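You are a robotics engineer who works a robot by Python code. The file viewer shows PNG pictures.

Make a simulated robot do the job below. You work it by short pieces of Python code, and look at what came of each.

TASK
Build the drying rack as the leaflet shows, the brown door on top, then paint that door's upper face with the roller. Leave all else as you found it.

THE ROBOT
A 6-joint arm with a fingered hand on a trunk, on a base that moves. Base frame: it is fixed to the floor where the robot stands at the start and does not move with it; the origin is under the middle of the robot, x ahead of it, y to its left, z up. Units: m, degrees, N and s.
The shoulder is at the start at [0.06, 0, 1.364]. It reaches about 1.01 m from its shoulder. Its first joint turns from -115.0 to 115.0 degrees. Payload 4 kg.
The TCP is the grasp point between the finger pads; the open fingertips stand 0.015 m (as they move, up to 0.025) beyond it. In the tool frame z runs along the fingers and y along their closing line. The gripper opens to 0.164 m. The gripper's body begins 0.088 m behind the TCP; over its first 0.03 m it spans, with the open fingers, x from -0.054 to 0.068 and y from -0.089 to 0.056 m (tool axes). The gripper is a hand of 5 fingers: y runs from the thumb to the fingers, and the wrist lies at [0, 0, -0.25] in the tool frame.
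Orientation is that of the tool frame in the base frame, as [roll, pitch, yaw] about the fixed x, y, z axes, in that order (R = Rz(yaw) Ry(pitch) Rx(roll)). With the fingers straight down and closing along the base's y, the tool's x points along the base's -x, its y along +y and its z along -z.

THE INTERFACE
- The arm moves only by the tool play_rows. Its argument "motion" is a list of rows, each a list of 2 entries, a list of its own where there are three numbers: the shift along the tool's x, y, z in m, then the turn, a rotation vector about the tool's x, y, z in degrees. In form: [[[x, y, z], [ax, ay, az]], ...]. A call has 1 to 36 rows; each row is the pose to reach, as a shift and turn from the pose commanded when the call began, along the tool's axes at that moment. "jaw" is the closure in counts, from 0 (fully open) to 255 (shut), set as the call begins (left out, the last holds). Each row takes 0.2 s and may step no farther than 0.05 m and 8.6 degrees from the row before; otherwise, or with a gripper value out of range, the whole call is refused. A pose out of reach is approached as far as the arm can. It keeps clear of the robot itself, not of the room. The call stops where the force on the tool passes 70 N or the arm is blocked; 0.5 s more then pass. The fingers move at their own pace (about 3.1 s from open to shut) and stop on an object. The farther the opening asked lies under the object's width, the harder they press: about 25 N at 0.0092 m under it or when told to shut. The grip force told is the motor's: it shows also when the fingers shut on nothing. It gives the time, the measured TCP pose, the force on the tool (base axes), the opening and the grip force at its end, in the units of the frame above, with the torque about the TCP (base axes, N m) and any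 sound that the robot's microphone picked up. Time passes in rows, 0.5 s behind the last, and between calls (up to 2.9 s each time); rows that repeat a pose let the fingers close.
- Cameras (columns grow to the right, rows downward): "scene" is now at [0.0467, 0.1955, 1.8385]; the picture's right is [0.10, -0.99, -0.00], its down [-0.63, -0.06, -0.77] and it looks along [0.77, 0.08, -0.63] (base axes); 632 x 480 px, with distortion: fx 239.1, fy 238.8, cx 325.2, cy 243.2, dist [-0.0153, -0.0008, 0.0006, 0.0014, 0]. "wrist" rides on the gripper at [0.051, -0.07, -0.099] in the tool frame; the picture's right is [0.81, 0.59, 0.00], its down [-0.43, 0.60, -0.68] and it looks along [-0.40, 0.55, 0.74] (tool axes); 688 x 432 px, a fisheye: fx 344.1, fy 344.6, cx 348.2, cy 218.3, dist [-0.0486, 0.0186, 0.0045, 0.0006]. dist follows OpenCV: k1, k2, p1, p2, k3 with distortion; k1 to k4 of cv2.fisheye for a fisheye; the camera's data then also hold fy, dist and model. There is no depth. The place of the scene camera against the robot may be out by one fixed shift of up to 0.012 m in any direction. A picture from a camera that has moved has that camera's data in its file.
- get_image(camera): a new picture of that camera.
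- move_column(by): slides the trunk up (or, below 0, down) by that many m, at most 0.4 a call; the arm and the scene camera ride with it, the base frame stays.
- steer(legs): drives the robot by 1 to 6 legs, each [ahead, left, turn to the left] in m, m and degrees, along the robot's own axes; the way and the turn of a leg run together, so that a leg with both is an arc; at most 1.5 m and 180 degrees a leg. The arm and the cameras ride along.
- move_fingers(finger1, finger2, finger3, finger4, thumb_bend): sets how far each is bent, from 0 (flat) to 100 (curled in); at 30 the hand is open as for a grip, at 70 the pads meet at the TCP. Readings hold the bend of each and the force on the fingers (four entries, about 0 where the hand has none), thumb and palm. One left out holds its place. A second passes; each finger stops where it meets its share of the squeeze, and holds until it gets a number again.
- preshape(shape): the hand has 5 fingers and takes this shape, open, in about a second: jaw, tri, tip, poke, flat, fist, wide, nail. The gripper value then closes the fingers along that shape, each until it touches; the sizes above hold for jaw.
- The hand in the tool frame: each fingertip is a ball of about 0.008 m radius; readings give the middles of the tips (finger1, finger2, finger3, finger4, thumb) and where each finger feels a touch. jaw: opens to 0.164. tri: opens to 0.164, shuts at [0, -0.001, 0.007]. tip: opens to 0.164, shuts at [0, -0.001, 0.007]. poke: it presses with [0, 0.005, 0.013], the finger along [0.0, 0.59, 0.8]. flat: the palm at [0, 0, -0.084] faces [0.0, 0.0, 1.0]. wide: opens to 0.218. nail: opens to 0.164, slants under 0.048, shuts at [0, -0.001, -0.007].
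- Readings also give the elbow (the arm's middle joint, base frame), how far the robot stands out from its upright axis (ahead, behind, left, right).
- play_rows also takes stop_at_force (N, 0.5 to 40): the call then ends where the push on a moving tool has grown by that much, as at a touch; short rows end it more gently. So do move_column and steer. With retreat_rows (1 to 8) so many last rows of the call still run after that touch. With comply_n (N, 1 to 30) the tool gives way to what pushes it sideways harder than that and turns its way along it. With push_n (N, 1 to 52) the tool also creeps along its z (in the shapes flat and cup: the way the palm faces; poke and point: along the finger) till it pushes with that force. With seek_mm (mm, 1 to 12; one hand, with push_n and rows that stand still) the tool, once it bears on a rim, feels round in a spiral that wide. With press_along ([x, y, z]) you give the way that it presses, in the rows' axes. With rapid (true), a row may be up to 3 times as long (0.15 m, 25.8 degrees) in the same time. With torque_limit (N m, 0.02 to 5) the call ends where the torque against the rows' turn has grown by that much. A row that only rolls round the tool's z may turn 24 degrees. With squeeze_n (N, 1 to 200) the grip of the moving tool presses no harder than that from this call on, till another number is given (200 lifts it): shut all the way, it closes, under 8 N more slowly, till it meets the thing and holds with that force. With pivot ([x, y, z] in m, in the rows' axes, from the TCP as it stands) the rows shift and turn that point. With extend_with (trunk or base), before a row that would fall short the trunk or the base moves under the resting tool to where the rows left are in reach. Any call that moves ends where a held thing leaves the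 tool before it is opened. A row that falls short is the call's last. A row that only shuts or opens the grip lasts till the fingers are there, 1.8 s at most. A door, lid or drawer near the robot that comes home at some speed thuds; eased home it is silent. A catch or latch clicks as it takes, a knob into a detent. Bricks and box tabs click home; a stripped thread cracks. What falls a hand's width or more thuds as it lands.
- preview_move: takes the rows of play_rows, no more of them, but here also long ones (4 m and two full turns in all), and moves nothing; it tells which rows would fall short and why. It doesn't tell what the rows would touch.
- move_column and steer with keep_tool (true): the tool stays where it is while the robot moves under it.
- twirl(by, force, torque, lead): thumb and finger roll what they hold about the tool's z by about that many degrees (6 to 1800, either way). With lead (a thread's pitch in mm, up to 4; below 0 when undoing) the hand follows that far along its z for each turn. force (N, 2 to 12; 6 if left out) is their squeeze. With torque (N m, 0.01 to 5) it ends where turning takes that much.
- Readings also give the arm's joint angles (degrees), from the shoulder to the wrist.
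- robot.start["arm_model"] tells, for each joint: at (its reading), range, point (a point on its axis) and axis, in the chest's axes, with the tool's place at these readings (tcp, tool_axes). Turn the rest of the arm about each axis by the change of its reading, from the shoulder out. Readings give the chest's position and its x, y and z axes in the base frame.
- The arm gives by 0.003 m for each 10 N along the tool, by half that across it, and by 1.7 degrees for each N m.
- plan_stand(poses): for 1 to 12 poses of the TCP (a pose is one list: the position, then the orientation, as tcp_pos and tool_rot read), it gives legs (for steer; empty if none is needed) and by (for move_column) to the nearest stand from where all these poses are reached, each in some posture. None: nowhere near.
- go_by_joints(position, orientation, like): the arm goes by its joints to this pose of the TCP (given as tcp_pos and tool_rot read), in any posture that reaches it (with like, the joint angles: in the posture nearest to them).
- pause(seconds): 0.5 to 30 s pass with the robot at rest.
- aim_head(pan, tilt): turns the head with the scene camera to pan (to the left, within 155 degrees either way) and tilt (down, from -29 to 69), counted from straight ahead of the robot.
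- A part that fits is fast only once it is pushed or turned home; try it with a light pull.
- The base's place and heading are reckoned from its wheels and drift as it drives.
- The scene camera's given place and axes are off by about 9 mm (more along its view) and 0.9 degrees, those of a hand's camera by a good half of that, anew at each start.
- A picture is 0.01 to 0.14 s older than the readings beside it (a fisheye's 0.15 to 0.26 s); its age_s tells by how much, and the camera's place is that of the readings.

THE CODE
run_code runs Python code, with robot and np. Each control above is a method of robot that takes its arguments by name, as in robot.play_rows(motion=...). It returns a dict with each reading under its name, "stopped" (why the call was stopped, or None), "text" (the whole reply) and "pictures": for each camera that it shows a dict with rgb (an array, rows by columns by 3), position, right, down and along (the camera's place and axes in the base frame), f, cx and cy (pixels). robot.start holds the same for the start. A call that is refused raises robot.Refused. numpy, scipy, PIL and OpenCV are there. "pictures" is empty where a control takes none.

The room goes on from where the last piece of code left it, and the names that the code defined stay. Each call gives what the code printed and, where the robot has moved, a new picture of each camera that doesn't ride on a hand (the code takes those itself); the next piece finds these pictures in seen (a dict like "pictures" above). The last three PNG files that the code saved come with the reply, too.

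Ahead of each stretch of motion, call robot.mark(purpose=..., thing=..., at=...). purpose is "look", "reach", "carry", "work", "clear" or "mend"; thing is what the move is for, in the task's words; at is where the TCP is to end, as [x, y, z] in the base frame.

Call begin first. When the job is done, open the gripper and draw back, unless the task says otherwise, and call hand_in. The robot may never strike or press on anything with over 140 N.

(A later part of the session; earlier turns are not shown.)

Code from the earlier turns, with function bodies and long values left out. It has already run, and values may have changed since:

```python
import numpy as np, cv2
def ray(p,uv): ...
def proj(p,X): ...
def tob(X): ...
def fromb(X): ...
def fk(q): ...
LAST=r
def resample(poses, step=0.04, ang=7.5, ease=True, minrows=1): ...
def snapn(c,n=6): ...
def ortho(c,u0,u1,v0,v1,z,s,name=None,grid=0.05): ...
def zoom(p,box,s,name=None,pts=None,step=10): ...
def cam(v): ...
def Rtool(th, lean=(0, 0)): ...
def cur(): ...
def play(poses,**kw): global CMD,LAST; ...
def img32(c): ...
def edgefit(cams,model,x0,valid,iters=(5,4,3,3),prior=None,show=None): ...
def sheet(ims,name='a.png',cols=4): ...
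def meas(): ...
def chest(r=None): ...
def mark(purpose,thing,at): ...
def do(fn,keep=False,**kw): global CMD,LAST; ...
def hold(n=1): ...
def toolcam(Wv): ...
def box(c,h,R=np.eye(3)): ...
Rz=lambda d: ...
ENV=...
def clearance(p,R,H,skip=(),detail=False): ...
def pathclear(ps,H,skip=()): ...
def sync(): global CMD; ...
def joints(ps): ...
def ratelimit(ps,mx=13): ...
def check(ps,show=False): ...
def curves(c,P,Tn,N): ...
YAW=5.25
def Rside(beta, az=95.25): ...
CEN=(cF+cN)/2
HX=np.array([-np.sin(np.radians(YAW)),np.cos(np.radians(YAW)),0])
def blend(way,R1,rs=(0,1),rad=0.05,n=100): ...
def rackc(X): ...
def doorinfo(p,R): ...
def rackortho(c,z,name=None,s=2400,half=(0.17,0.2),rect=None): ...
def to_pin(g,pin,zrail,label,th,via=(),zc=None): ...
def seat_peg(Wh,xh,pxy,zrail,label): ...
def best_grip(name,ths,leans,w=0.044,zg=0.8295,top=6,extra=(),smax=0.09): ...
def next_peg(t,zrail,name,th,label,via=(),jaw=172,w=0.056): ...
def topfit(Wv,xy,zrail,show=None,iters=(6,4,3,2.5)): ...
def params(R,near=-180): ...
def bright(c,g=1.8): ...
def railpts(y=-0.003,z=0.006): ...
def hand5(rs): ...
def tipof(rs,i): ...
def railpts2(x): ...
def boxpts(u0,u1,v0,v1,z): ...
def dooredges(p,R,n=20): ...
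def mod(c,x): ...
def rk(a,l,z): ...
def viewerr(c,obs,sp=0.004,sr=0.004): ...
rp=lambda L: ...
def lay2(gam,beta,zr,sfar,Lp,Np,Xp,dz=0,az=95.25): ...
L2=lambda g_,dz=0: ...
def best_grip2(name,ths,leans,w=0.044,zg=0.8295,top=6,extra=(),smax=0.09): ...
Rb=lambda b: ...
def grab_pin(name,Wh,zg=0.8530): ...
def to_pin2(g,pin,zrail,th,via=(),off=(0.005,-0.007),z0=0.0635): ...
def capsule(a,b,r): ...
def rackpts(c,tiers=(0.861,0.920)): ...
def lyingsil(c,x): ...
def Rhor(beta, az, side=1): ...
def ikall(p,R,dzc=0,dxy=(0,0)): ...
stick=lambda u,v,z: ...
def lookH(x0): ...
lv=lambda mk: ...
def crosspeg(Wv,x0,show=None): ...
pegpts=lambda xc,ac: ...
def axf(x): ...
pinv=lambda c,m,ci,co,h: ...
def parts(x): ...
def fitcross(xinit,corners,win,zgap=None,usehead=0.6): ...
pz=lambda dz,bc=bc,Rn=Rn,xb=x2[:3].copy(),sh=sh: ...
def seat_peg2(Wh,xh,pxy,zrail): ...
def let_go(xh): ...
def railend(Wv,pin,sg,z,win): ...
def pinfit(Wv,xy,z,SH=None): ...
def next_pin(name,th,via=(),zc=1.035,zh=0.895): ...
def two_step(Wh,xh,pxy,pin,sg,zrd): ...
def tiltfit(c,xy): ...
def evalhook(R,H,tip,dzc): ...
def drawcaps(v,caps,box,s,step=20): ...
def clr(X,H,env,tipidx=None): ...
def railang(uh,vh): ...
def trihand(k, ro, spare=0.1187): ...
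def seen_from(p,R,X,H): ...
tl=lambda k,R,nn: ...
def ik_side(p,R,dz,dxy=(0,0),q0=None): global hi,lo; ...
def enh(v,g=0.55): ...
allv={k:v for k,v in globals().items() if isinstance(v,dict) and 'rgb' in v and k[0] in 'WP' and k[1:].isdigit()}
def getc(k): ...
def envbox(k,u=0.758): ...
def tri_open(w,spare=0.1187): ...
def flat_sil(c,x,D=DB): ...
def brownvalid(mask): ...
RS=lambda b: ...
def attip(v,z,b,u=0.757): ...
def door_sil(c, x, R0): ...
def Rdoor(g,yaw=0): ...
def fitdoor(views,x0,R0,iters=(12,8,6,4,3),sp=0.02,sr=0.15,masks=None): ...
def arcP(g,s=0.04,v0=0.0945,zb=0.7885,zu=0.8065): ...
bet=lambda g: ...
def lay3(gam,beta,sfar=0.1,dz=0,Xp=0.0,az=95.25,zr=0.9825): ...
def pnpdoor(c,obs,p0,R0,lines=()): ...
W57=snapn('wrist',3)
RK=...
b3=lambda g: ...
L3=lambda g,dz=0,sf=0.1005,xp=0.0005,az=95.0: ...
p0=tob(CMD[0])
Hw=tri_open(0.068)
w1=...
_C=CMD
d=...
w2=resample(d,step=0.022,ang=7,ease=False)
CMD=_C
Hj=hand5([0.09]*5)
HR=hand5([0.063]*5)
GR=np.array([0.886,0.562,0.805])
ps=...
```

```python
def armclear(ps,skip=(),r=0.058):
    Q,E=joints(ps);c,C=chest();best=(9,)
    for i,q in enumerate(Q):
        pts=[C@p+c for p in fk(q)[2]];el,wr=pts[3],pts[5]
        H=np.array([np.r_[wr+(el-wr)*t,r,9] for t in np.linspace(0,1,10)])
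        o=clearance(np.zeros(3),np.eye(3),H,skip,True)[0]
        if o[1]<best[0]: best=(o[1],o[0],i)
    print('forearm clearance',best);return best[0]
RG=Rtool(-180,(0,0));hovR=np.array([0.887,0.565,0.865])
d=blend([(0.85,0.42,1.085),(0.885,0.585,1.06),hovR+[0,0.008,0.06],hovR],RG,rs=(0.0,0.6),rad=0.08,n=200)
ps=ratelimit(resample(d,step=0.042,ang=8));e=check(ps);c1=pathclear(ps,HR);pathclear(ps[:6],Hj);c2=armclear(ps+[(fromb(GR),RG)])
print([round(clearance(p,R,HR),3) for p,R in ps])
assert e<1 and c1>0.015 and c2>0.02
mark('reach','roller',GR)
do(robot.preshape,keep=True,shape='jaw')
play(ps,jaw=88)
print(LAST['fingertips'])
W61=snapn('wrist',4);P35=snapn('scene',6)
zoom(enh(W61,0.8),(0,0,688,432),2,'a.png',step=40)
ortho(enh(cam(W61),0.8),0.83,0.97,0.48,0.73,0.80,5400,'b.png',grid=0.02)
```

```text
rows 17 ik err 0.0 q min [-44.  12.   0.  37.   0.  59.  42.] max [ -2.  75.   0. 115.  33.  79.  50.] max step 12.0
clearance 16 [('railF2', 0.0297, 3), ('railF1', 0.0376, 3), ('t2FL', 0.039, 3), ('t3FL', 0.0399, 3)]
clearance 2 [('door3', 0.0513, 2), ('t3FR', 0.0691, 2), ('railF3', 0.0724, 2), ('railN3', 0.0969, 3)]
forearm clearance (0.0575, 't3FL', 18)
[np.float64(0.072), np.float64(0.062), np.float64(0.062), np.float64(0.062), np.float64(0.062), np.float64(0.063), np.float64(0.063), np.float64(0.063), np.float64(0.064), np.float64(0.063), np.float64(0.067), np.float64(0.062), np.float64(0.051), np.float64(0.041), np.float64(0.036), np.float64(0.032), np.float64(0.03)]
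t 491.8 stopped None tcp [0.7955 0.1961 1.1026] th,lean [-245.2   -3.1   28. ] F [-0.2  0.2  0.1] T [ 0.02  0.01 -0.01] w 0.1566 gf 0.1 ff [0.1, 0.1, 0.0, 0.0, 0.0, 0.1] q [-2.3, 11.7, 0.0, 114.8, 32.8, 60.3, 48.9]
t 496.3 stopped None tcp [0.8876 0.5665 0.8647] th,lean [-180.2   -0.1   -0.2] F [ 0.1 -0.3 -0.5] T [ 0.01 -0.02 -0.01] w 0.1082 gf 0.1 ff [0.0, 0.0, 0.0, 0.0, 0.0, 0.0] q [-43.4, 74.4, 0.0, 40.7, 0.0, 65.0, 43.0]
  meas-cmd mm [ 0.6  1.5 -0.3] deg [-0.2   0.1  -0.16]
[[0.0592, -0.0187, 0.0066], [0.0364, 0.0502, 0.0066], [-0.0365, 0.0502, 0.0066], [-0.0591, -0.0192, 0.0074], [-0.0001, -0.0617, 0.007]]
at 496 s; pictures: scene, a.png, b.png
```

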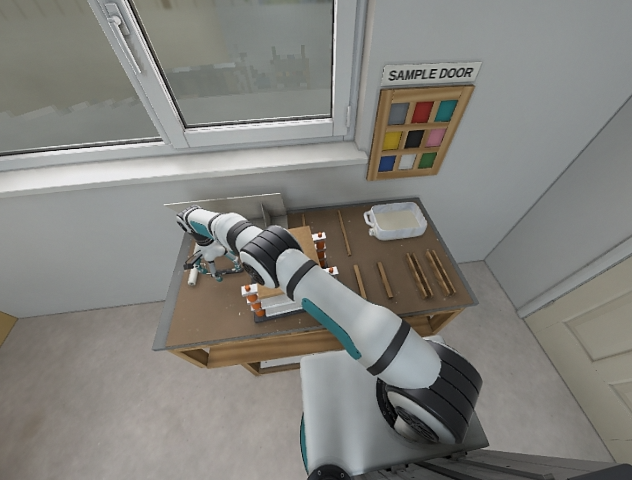

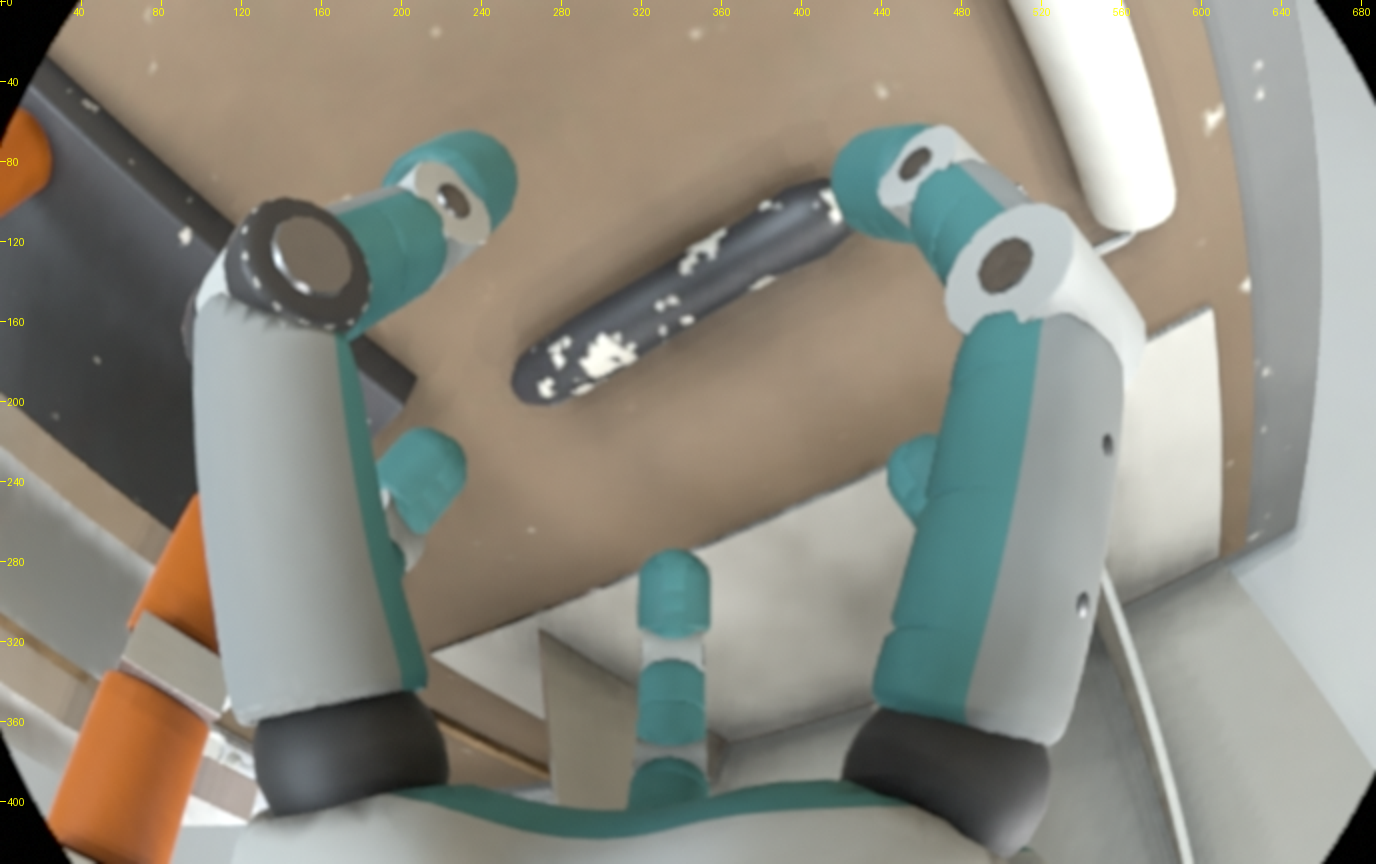

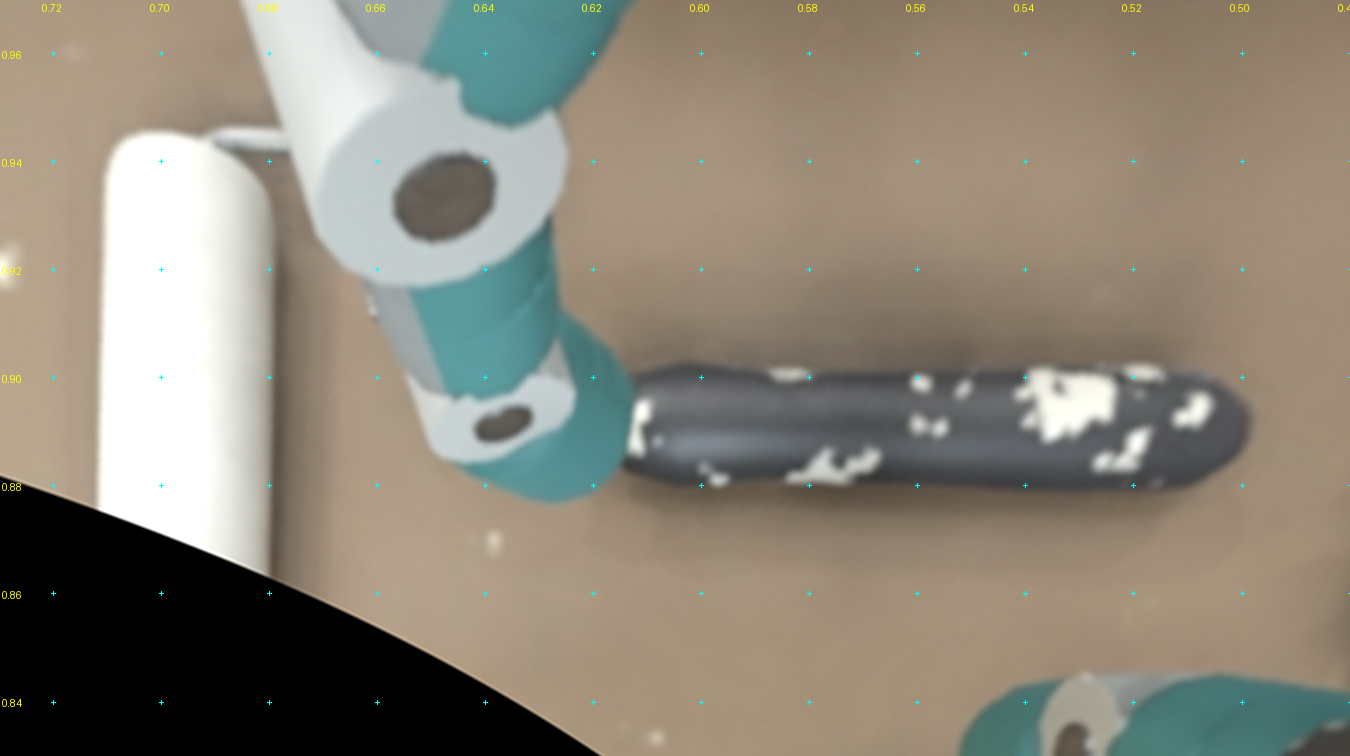

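```python
dm=tob(meas()[0]-cur()[0]);RG=Rtool(-180+0.5,(0,0.3))
g=np.array([0.8850,0.5615])-dm[:2]
ps=[(fromb(np.r_[g,z]),RG) for z in (0.852,0.832,0.818)];check(ps)
ps[0]=(fromb(np.r_[(g+tob(cur()[0])[:2])/2,0.852]),RG)
play(ps)
ps=[(fromb(np.r_[g,z]),RG) for z in (0.813,0.809,0.8065,0.805,0.8035,0.802,0.8005,0.799)]
play(ps,stop_at_force=3)
print(LAST.get('touch'),LAST['fingertips'])
W62=snapn('wrist',3)
zoom(enh(W62,0.8),(0,0,688,432),2,'a.png',step=40)
ortho(enh(cam(W62),0.8),0.83,0.97,0.48,0.73,0.799,5400,'b.png',grid=0.02)
```

```text
rows 3 ik err 0.0 q min [-43.  74.   0.  41.   0.  61.  42.] max [-43.  78.   0.  44.   0.  65.  43.] max step 3.0
t 497.3 stopped None tcp [0.8851 0.5598 0.8193] th,lean [-179.5   -0.2    0.3] F [-0.2 -0.2  0. ] T [0.02 0.02 0.  ] w 0.1082 gf 0.1 ff [0.0, 0.1, 0.1, 0.0, 0.0, 0.0] q [-43.1, 78.0, 0.0, 40.8, 0.4, 61.0, 42.1]
  meas-cmd mm [ 0.7 -0.2  1.3] deg [-0.    0.2   0.04]
t 499.2 stopped stopped in row 7: the force on the tool changed by as much as was asked; the commanded pose now lies on the row's line, as far along as the tool got tcp [0.8865 0.5609 0.8051] th,lean [-179.5   -0.2    0.2] F [0.1 0.1 0.5] T [-0.04 -0.01  0.01] w 0.1083 gf 0.0 ff [0.1, 0.0, 0.3, 0.9, 0.0, 0.0] q [-43.1, 80.2, 0.0, 38.4, 0.3, 61.1, 42.1]
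  > touch: [-, -, [-0.0387, 0.0501, 0.0162], [-0.0609, -0.0185, 0.0164], -]
  > stopped in row 7: the force on the tool changed by as much as was asked; the commanded pose now lies on the row's line, as far along as the tool got
[None, None, [-0.0387, 0.0501, 0.0162], [-0.0609, -0.0185, 0.0164], None] [[0.0592, -0.0187, 0.0066], [0.0364, 0.0502, 0.0066], [-0.0365, 0.0502, 0.0066], [-0.0591, -0.0192, 0.0074], [-0.0001, -0.0617, 0.007]]
at 499 s; pictures: scene, a.png, b.png
```

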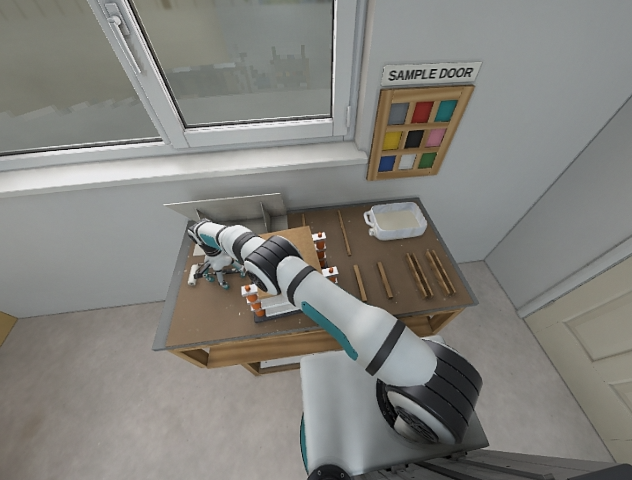

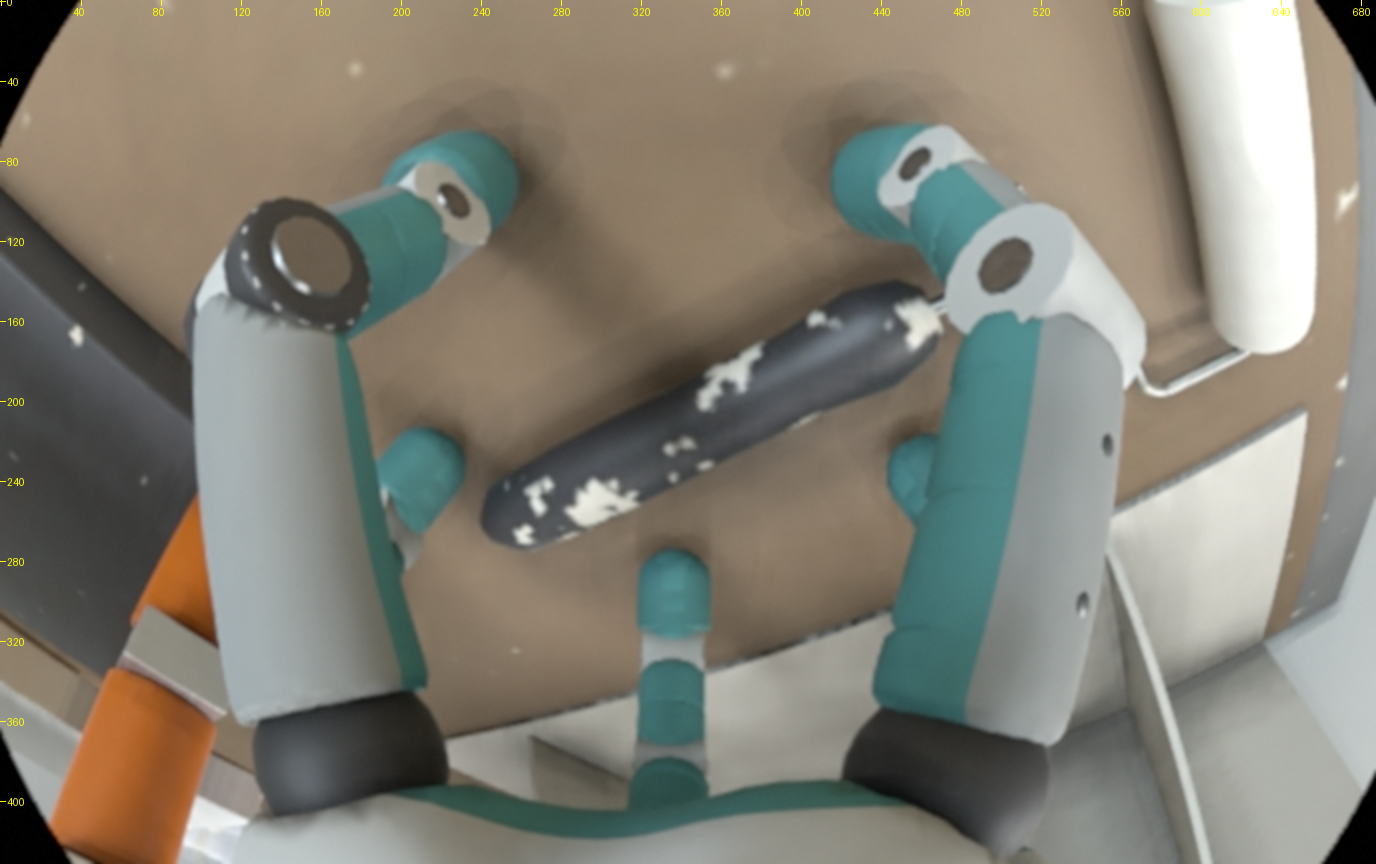

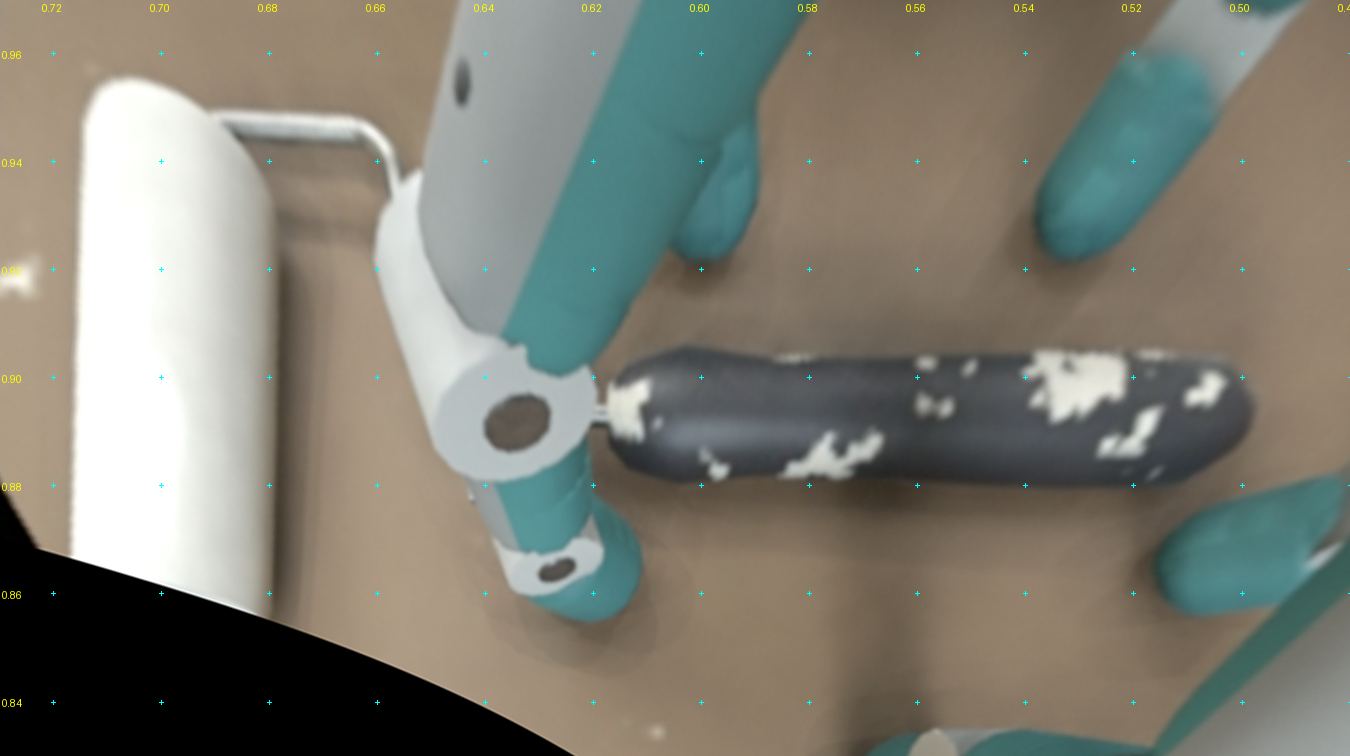

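```python
sync();CMD=(CMD[0],RG)
play(hold(1),jaw=255)
print(LAST.get('touch'),LAST['fingertips'],LAST['bend'])
W63=snapn('wrist',3)
zoom(enh(W63,0.8),(0,0,688,432),2,'a.png',step=40)
ortho(enh(cam(W63),0.8),0.83,0.97,0.48,0.73,0.799,5400,'b.png',grid=0.02)
```

```text
sync [-1.5 -0.9 -0.3]
t 501.5 stopped None tcp [0.8864 0.5604 0.8053] th,lean [-179.6   -0.     0.4] F [-0.7  1.2  2. ] T [ 0.07  0.02 -0.01] w 0.0411 gf 0.0 ff [1.8, 0.0, 0.0, 0.4, 0.1, 0.0] q [-43.0, 80.0, 0.0, 38.8, 0.5, 60.9, 42.0]
  > mean force: [0.06, 0.01, 1.8]
  > touch: [[0.0294, -0.0097, 0.0166], -, -, [-0.0326, -0.0045, 0.0145], -]
  meas-cmd mm [1.4 0.4 0.5] deg [ 0.1   0.   -0.06]
[[0.0294, -0.0097, 0.0166], None, None, [-0.0326, -0.0045, 0.0145], None] [[0.0325, -0.0106, 0.0067], [0.0203, 0.0266, 0.0071], [-0.0192, 0.0279, 0.007], [-0.0323, -0.0108, 0.0074], [0.0006, -0.0258, 0.0074]] [58.0, 58.0, 58.0, 57.0, 62.0]
at 502 s; pictures: scene, a.png, b.png
```

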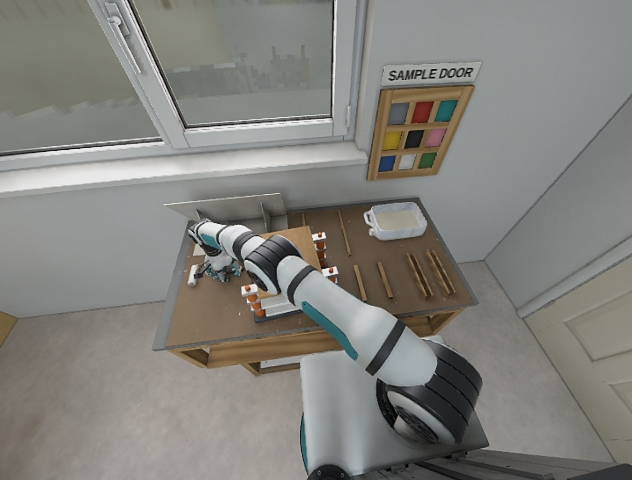

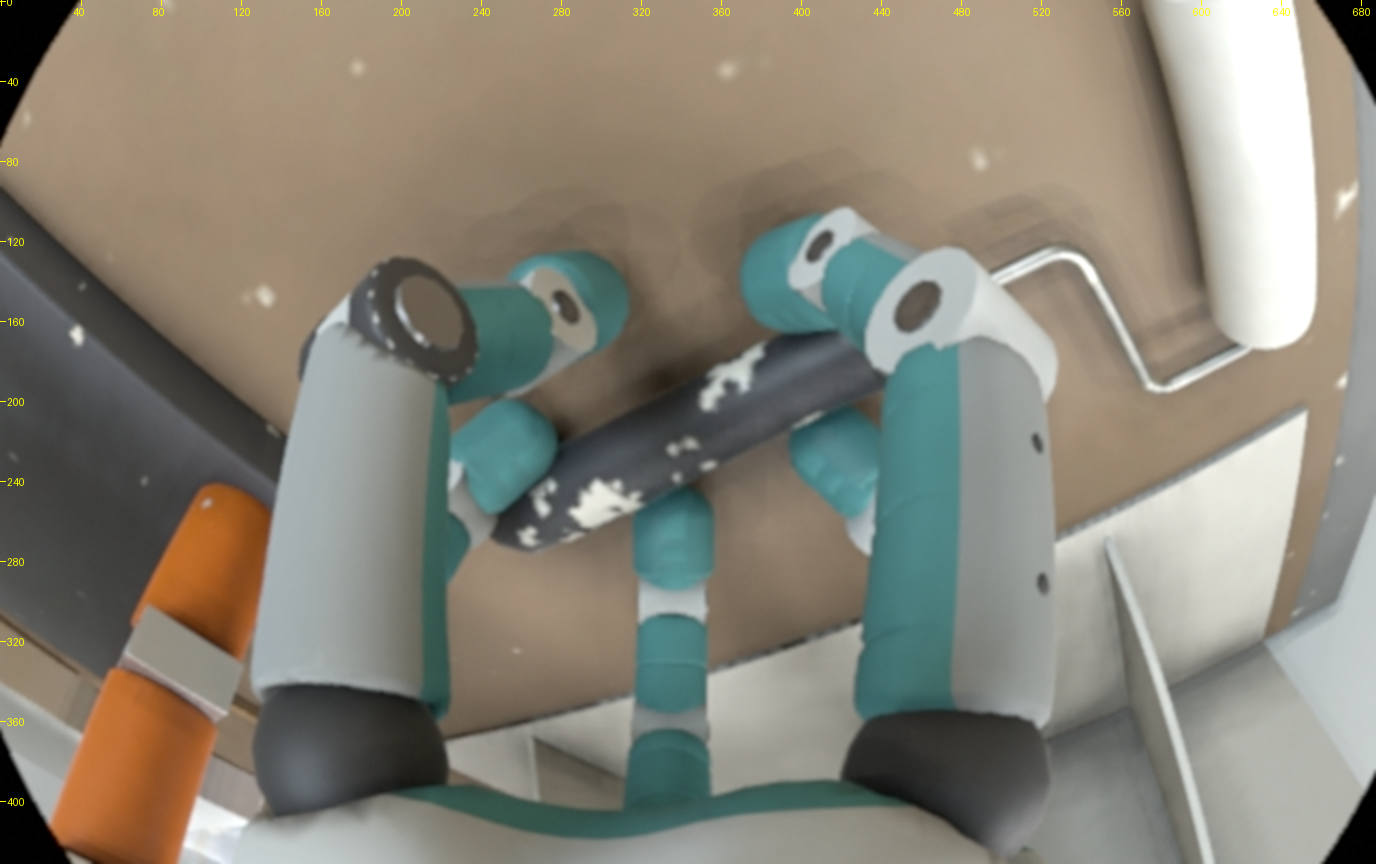

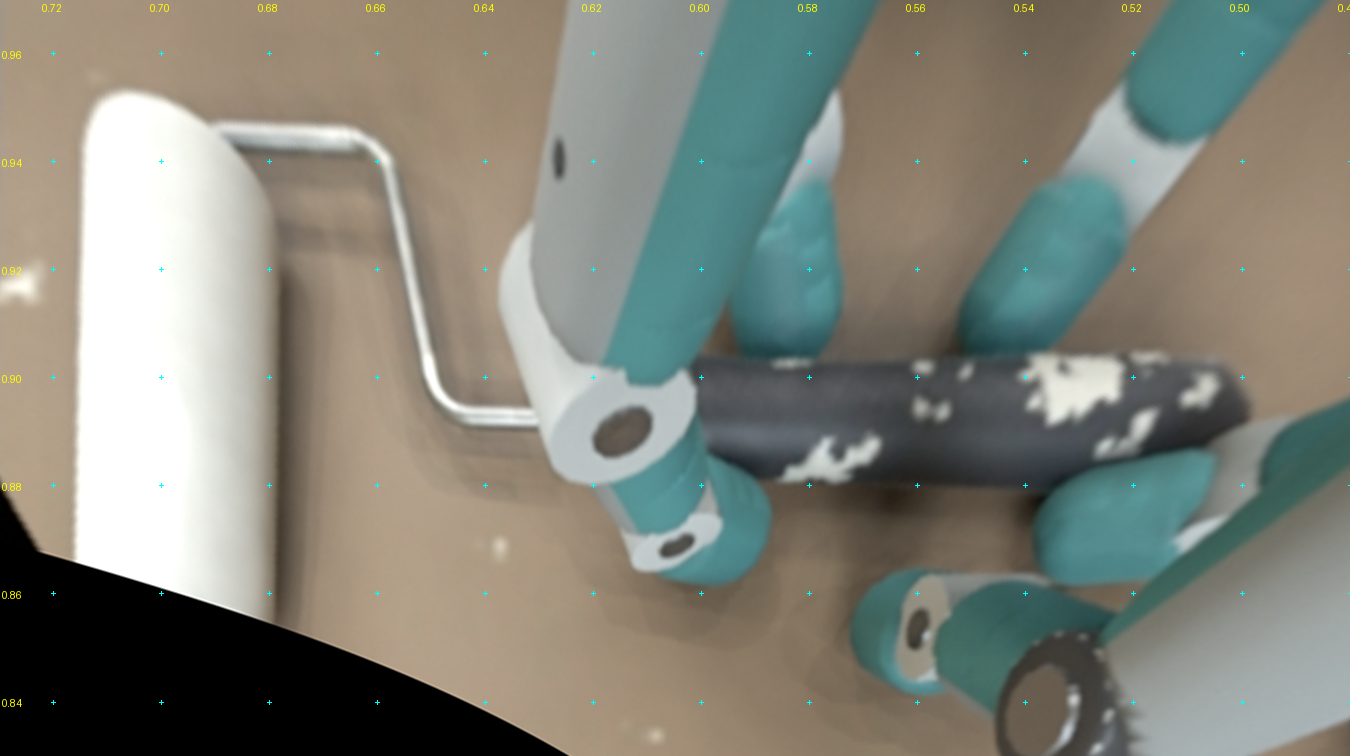

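```python
do(robot.pause,keep=True,seconds=0.5)
print(LAST.get('touch'),LAST['fingertips'],LAST['bend'])
W64=snapn('wrist',3)
zoom(enh(W64,0.8),(0,0,688,432),2,'a.png',step=40)
ortho(enh(cam(W64),0.8),0.83,0.97,0.48,0.73,0.799,5400,'b.png',grid=0.02)
```

```text
t 502.0 stopped None tcp [0.8854 0.5612 0.8064] th,lean [-179.6   -0.     0.4] F [-0.1  1.8  2.4] T [0.09 0.01 0.03] w 0.0264 gf 0.1 ff [4.0, 0.8, 0.9, 0.8, 0.1, 0.0] q [-43.0, 80.0, 0.0, 38.8, 0.5, 60.9, 41.9]
  > mean force: [0.32, 0.34, 2.7]
  > touch: [[0.024, -0.0059, 0.0141], [0.0166, 0.0184, 0.0074], [-0.0181, 0.0191, 0.007], [-0.026, -0.002, 0.0085], -]
[[0.024, -0.0059, 0.0141], [0.0166, 0.0184, 0.0074], [-0.0181, 0.0191, 0.007], [-0.026, -0.002, 0.0085], None] [[0.0241, -0.0089, 0.0079], [0.017, 0.0249, 0.0064], [-0.0177, 0.0261, 0.0077], [-0.0264, -0.0089, 0.0069], [-0.0002, -0.0155, 0.0072]] [61.0, 59.0, 59.0, 60.0, 67.0]
at 502 s; pictures: scene, a.png, b.png
```

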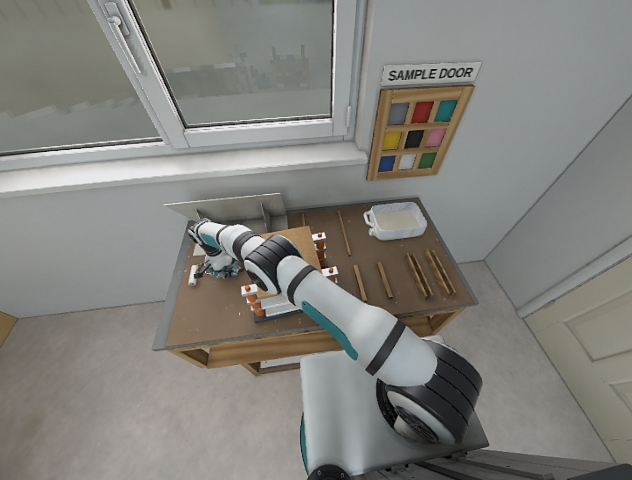

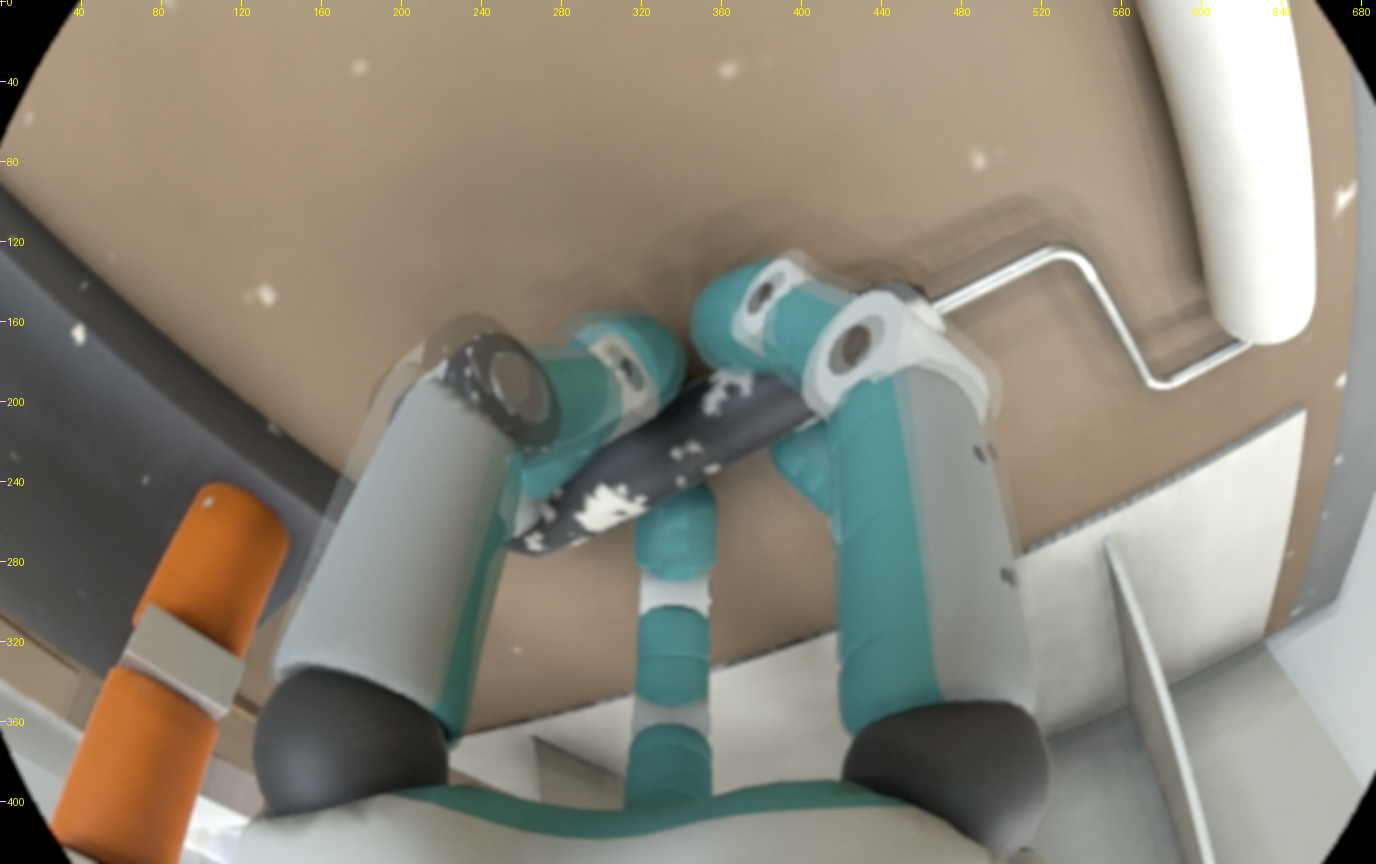

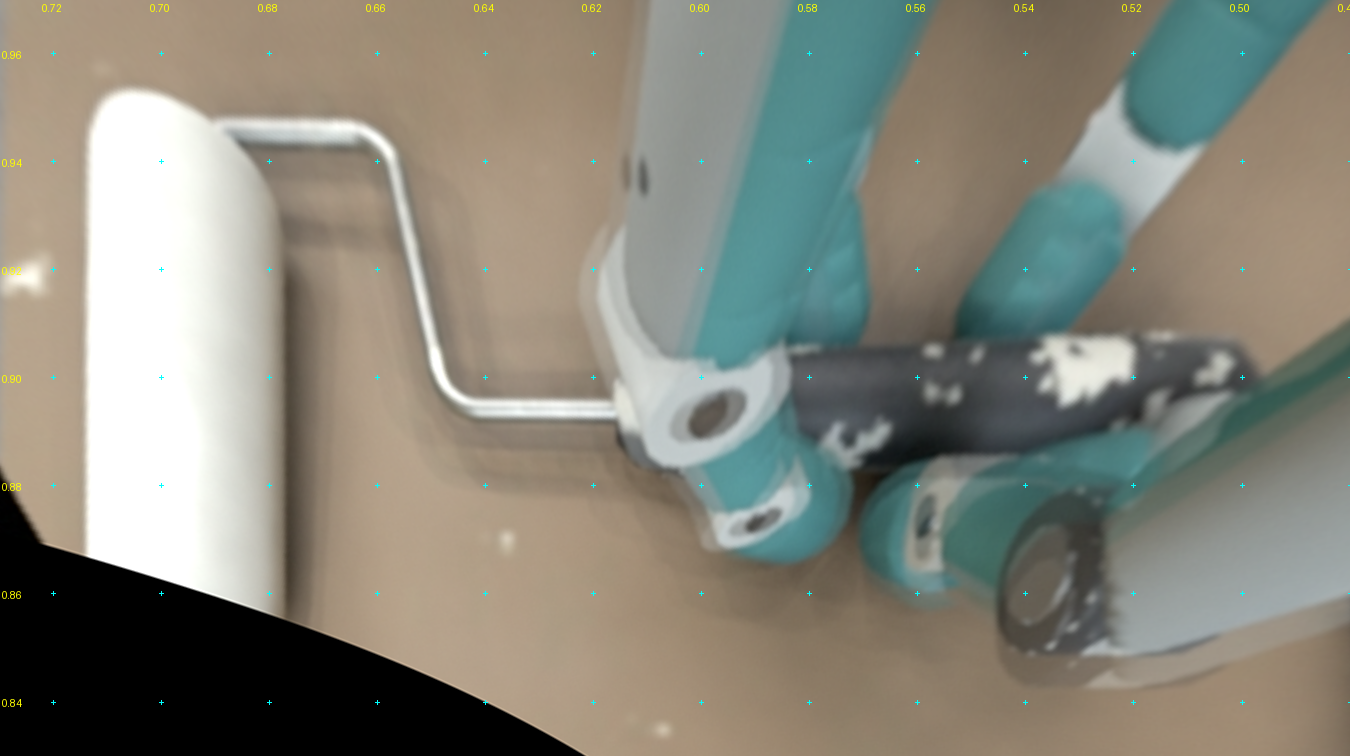

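```python
do(robot.pause,keep=True,seconds=1.0)
print(LAST.get('touch'),LAST['fingertips'],LAST['bend'])
W64=snapn('wrist',3)
zoom(enh(W64,0.8),(0,0,688,432),2,'a.png',step=40)
ortho(enh(cam(W64),0.8),0.83,0.97,0.48,0.73,0.799,5400,'b.png',grid=0.02)
```

```text
t 503.5 stopped None tcp [0.8844 0.5604 0.8081] th,lean [-179.6   -0.1    0.4] F [-1.7 -1.2  7.1] T [-0.02  0.02  0.02] w 0.0089 gf 25.5 ff [0.0, 8.8, 8.5, 0.0, 0.0, 0.1] q [-43.0, 79.8, 0.0, 38.8, 0.5, 61.2, 41.9]
  > mean force: [-0.53, 1.41, 5.95]
  > touch: [-, [0.0176, 0.0199, 0.0076], [-0.017, 0.0211, 0.0068], -, -]
[None, [0.0176, 0.0199, 0.0076], [-0.017, 0.0211, 0.0068], None, None] [[0.01, -0.0042, 0.0113], [0.0172, 0.0253, 0.0075], [-0.017, 0.0263, 0.0068], [-0.0101, -0.0049, 0.0104], [0.0008, -0.0059, 0.006]] [66.0, 59.0, 59.0, 66.0, 70.0]
at 504 s; pictures: scene, a.png, b.png
```

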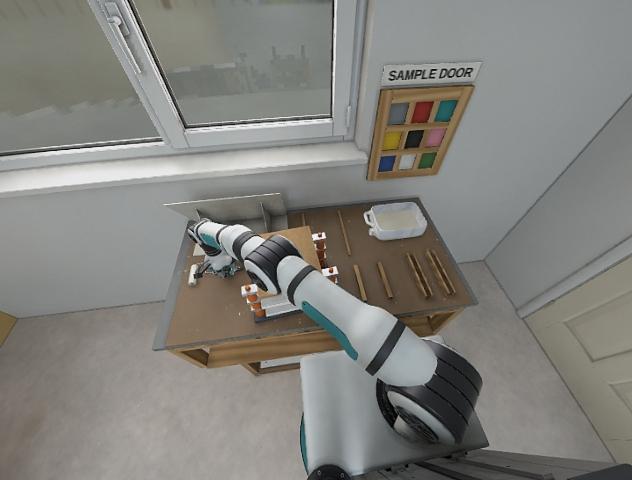

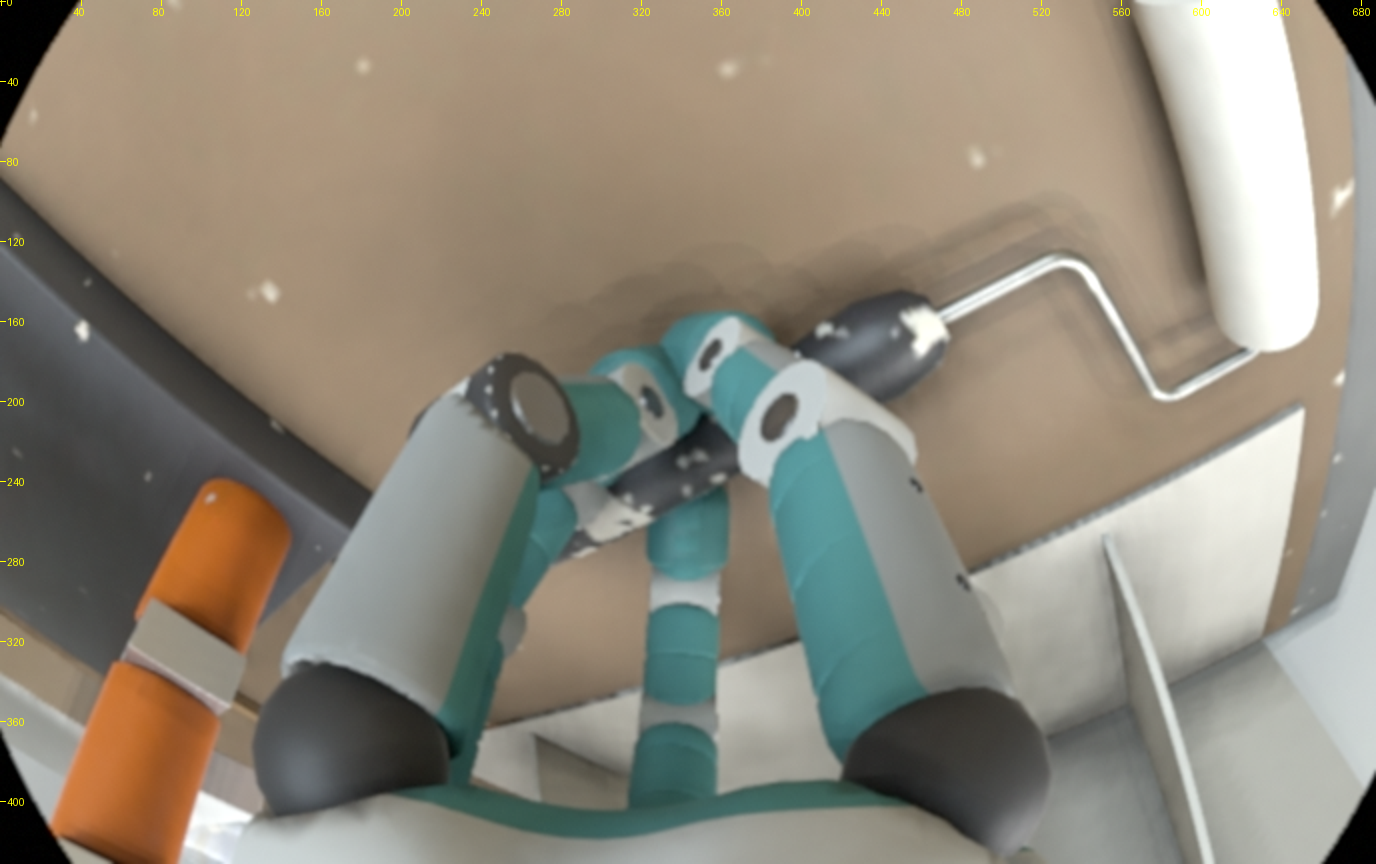

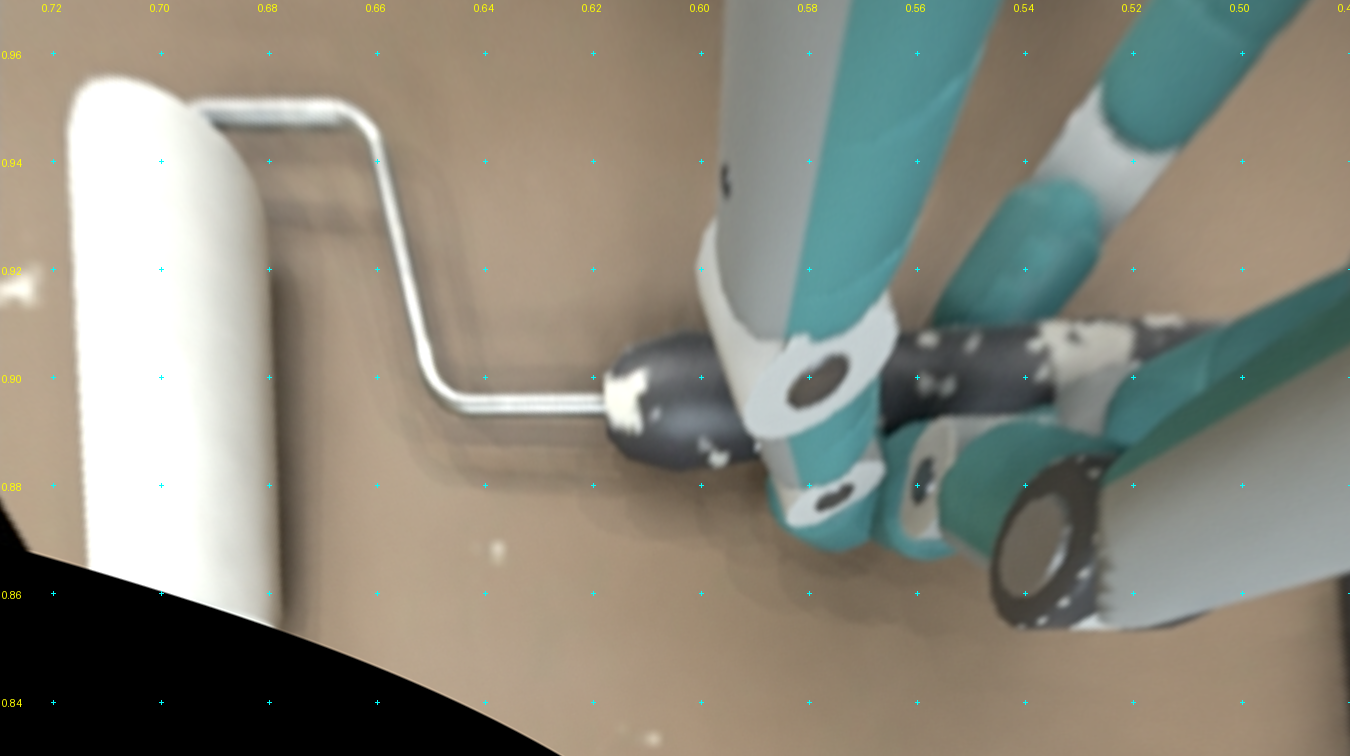

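```python
G_ROLL=(tob(meas()[0]).copy(),meas()[1].copy(),tob(cur()[0]).copy())
p0=tob(cur()[0])
mark('carry','roller',(1.03,-0.27,0.98))
play([(fromb(p0+[0,0.001*k,dz]),RG) for k,dz in enumerate((0.005,0.014,0.028,0.038))])
print(LAST.get('touch'),LAST['fingertips'],LAST['bend'])
W65=snapn('wrist',3)
sheet([zoom(enh(W64,0.8),(400,0,688,240),2.6,None,None,20),zoom(enh(W65,0.8),(400,0,688,240),2.6,None,None,20)],'a.png',2)
```

```text
t 505.0 stopped None tcp [0.8849 0.5621 0.843 ] th,lean [-179.6   -0.1    0.2] F [ 0.1 -0.1 -0.4] T [-0.03 -0.01  0.  ] w 0.0108 gf 25.3 ff [0.1, 22.7, 21.7, 0.1, 56.5, 0.0] q [-43.2, 75.3, 0.0, 42.2, 0.3, 62.3, 42.2]
  > touch: [-, [0.0155, 0.0216, 0.005], [-0.0144, 0.0218, 0.0044], -, [0.0006, -0.0011, 0.0064]]
  meas-cmd mm [-0.1 -1.   0.2] deg [-0.1   0.1  -0.06]
[None, [0.0155, 0.0216, 0.005], [-0.0144, 0.0218, 0.0044], None, [0.0006, -0.0011, 0.0064]] [[0.0084, -0.0029, 0.0081], [0.0151, 0.0258, 0.0053], [-0.015, 0.0281, 0.0058], [-0.0085, -0.0034, 0.0083], [0.0, -0.0026, 0.003]] [68.0, 59.0, 59.0, 68.0, 73.0]
at 505 s; pictures: scene, a.png
```

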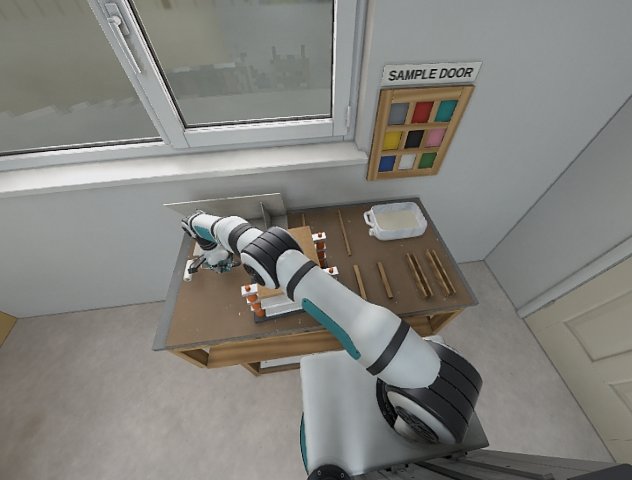

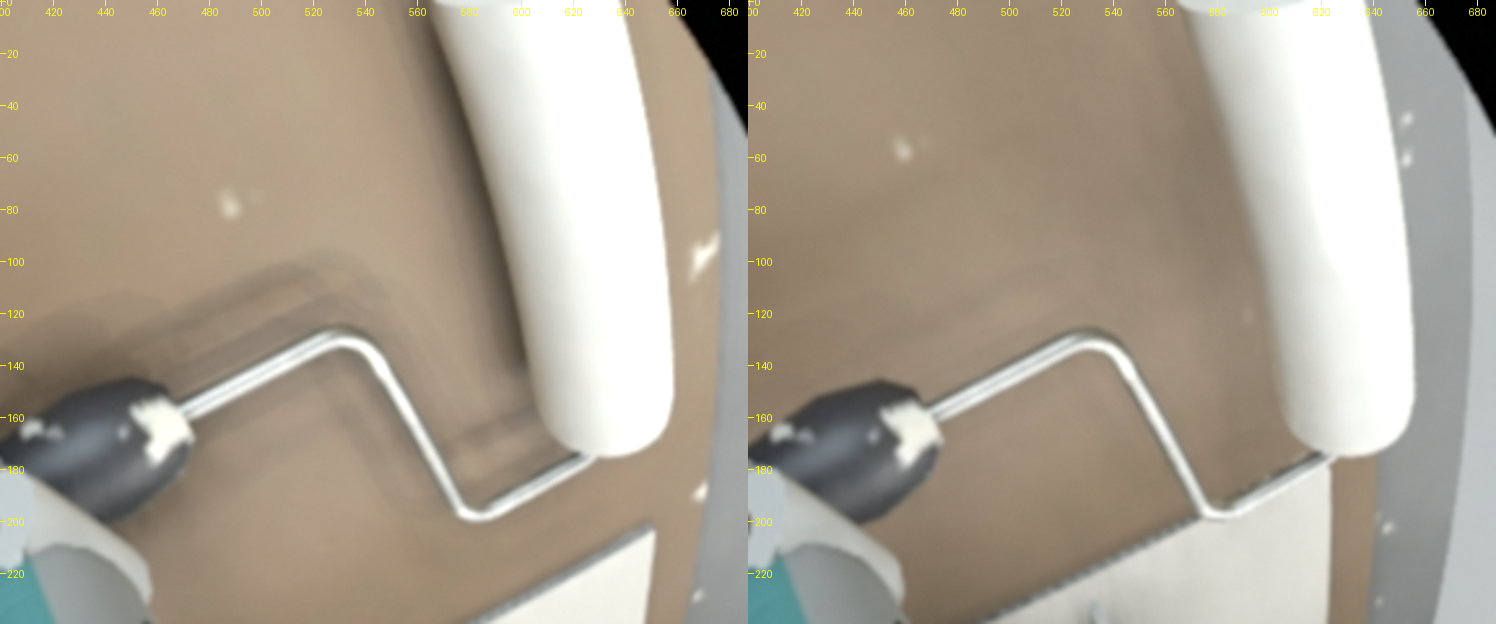

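```python
def ridge(c,uv,nr,half=4):
    g=img32(c).mean(2);t=np.arange(-half,half+1e-6,0.25)
    pr=cv2.remap(g,(uv[:,0,None]+nr[:,0,None]*t).astype(np.float32),(uv[:,1,None]+nr[:,1,None]*t).astype(np.float32),cv2.INTER_LINEAR)
    bg=np.maximum(pr[:,:2].mean(1),pr[:,-2:].mean(1));w=np.maximum(0,pr-bg[:,None]-0.25*(pr.max(1)-bg)[:,None]);ok=(pr.max(1)-bg)>15
    return (w*t).sum(1)/(w.sum(1)+1e-9),ok
tc=toolcam(W64);ZR=0.0066
def onplane(uv,z=ZR):
    d=ray(tc,uv);o=tc['position'];return o+d*((z-o[2])/d[:,2])[:,None]
segs=[((478,154.5),(520,133.5)),((548,144),(574,189)),((591,195),(621,179.5))];WP=[];WT=[]
for a,b in segs:
    a,b=np.array(a),np.array(b);uv=a+(b-a)*np.linspace(0,1,12)[:,None];n=np.array([-(b-a)[1],(b-a)[0]]);n=np.tile(n/np.linalg.norm(n),(12,1))
    off,ok=ridge(tc,uv,n,5);X=onplane(uv+n*off[:,None]);WP.append(X);t=X[-1]-X[0];WT.append(np.tile(t/np.linalg.norm(t),(12,1)));print(X[0].round(4),X[-1].round(4),np.degrees(np.arctan2(t[1],t[0])).round(1))
WP=np.concatenate(WP);WT=np.concatenate(WT)
def cyl_sil(c,ctr,ax,r,ts):
    P=[];Tn=[];N=[];o=c['position'];w=o-ctr;w=w-ax*(w@ax);D=np.linalg.norm(w);w/=D;s=np.cross(ax,w)
    for sg in (1,-1):
        n=w*r/D+sg*s*np.sqrt(1-(r/D)**2)
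        for t in ts: P.append(ctr+ax*t+n*r);Tn.append(ax);N.append(n)
    return curves(c,np.array(P),np.array(Tn),np.array(N))
ts=np.linspace(-0.03,0.034,20)
mod=lambda c,x:cyl_sil(c,np.array([x[0],0.008,ZR-0.0005]),np.array([np.sin(x[1]),np.cos(x[1]),0]),x[2],ts)
xc,n_,rms=edgefit([tc],mod,[0.134,0.03,0.014],lambda c,m,ci,co,h:ci.mean(1)>co.mean(1)+15,iters=(10,8,6,4,3));print(xc,np.degrees(xc[1]),n_,rms)
AX0=np.array([np.sin(xc[1]),np.cos(xc[1]),0]);C0R=np.array([xc[0],0.008,ZR-0.0005]);RR=xc[2]
def ring(t,r): 
    e1=np.cross(AX0,[0,0,1.]);return np.array([C0R+AX0*t+r*(np.cos(a)*e1+np.sin(a)*np.array([0,0,1.])) for a in np.linspace(0,2*np.pi,40)])
zoom(enh(W64,0.8),(440,0,688,240),4.5,'a.png',np.r_[mod(tc,xc)[0],proj(tc,WP),proj(tc,ring(0.041,RR-0.001)),proj(tc,ring(-0.039,RR-0.001))],20)
```

```text
[0.0612 0.0107 0.0066] [0.0807 0.0108 0.0066] 0.1
[0.0912 0.0222 0.0066] [0.0986 0.0548 0.0066] 77.2
[0.1082 0.0656 0.0066] [0.1283 0.0661 0.0066] 1.4
[0.0501 0.0317 0.0788] 1.814001138446339 10 0.1346505329749469
at 505 s; pictures: a.png
```

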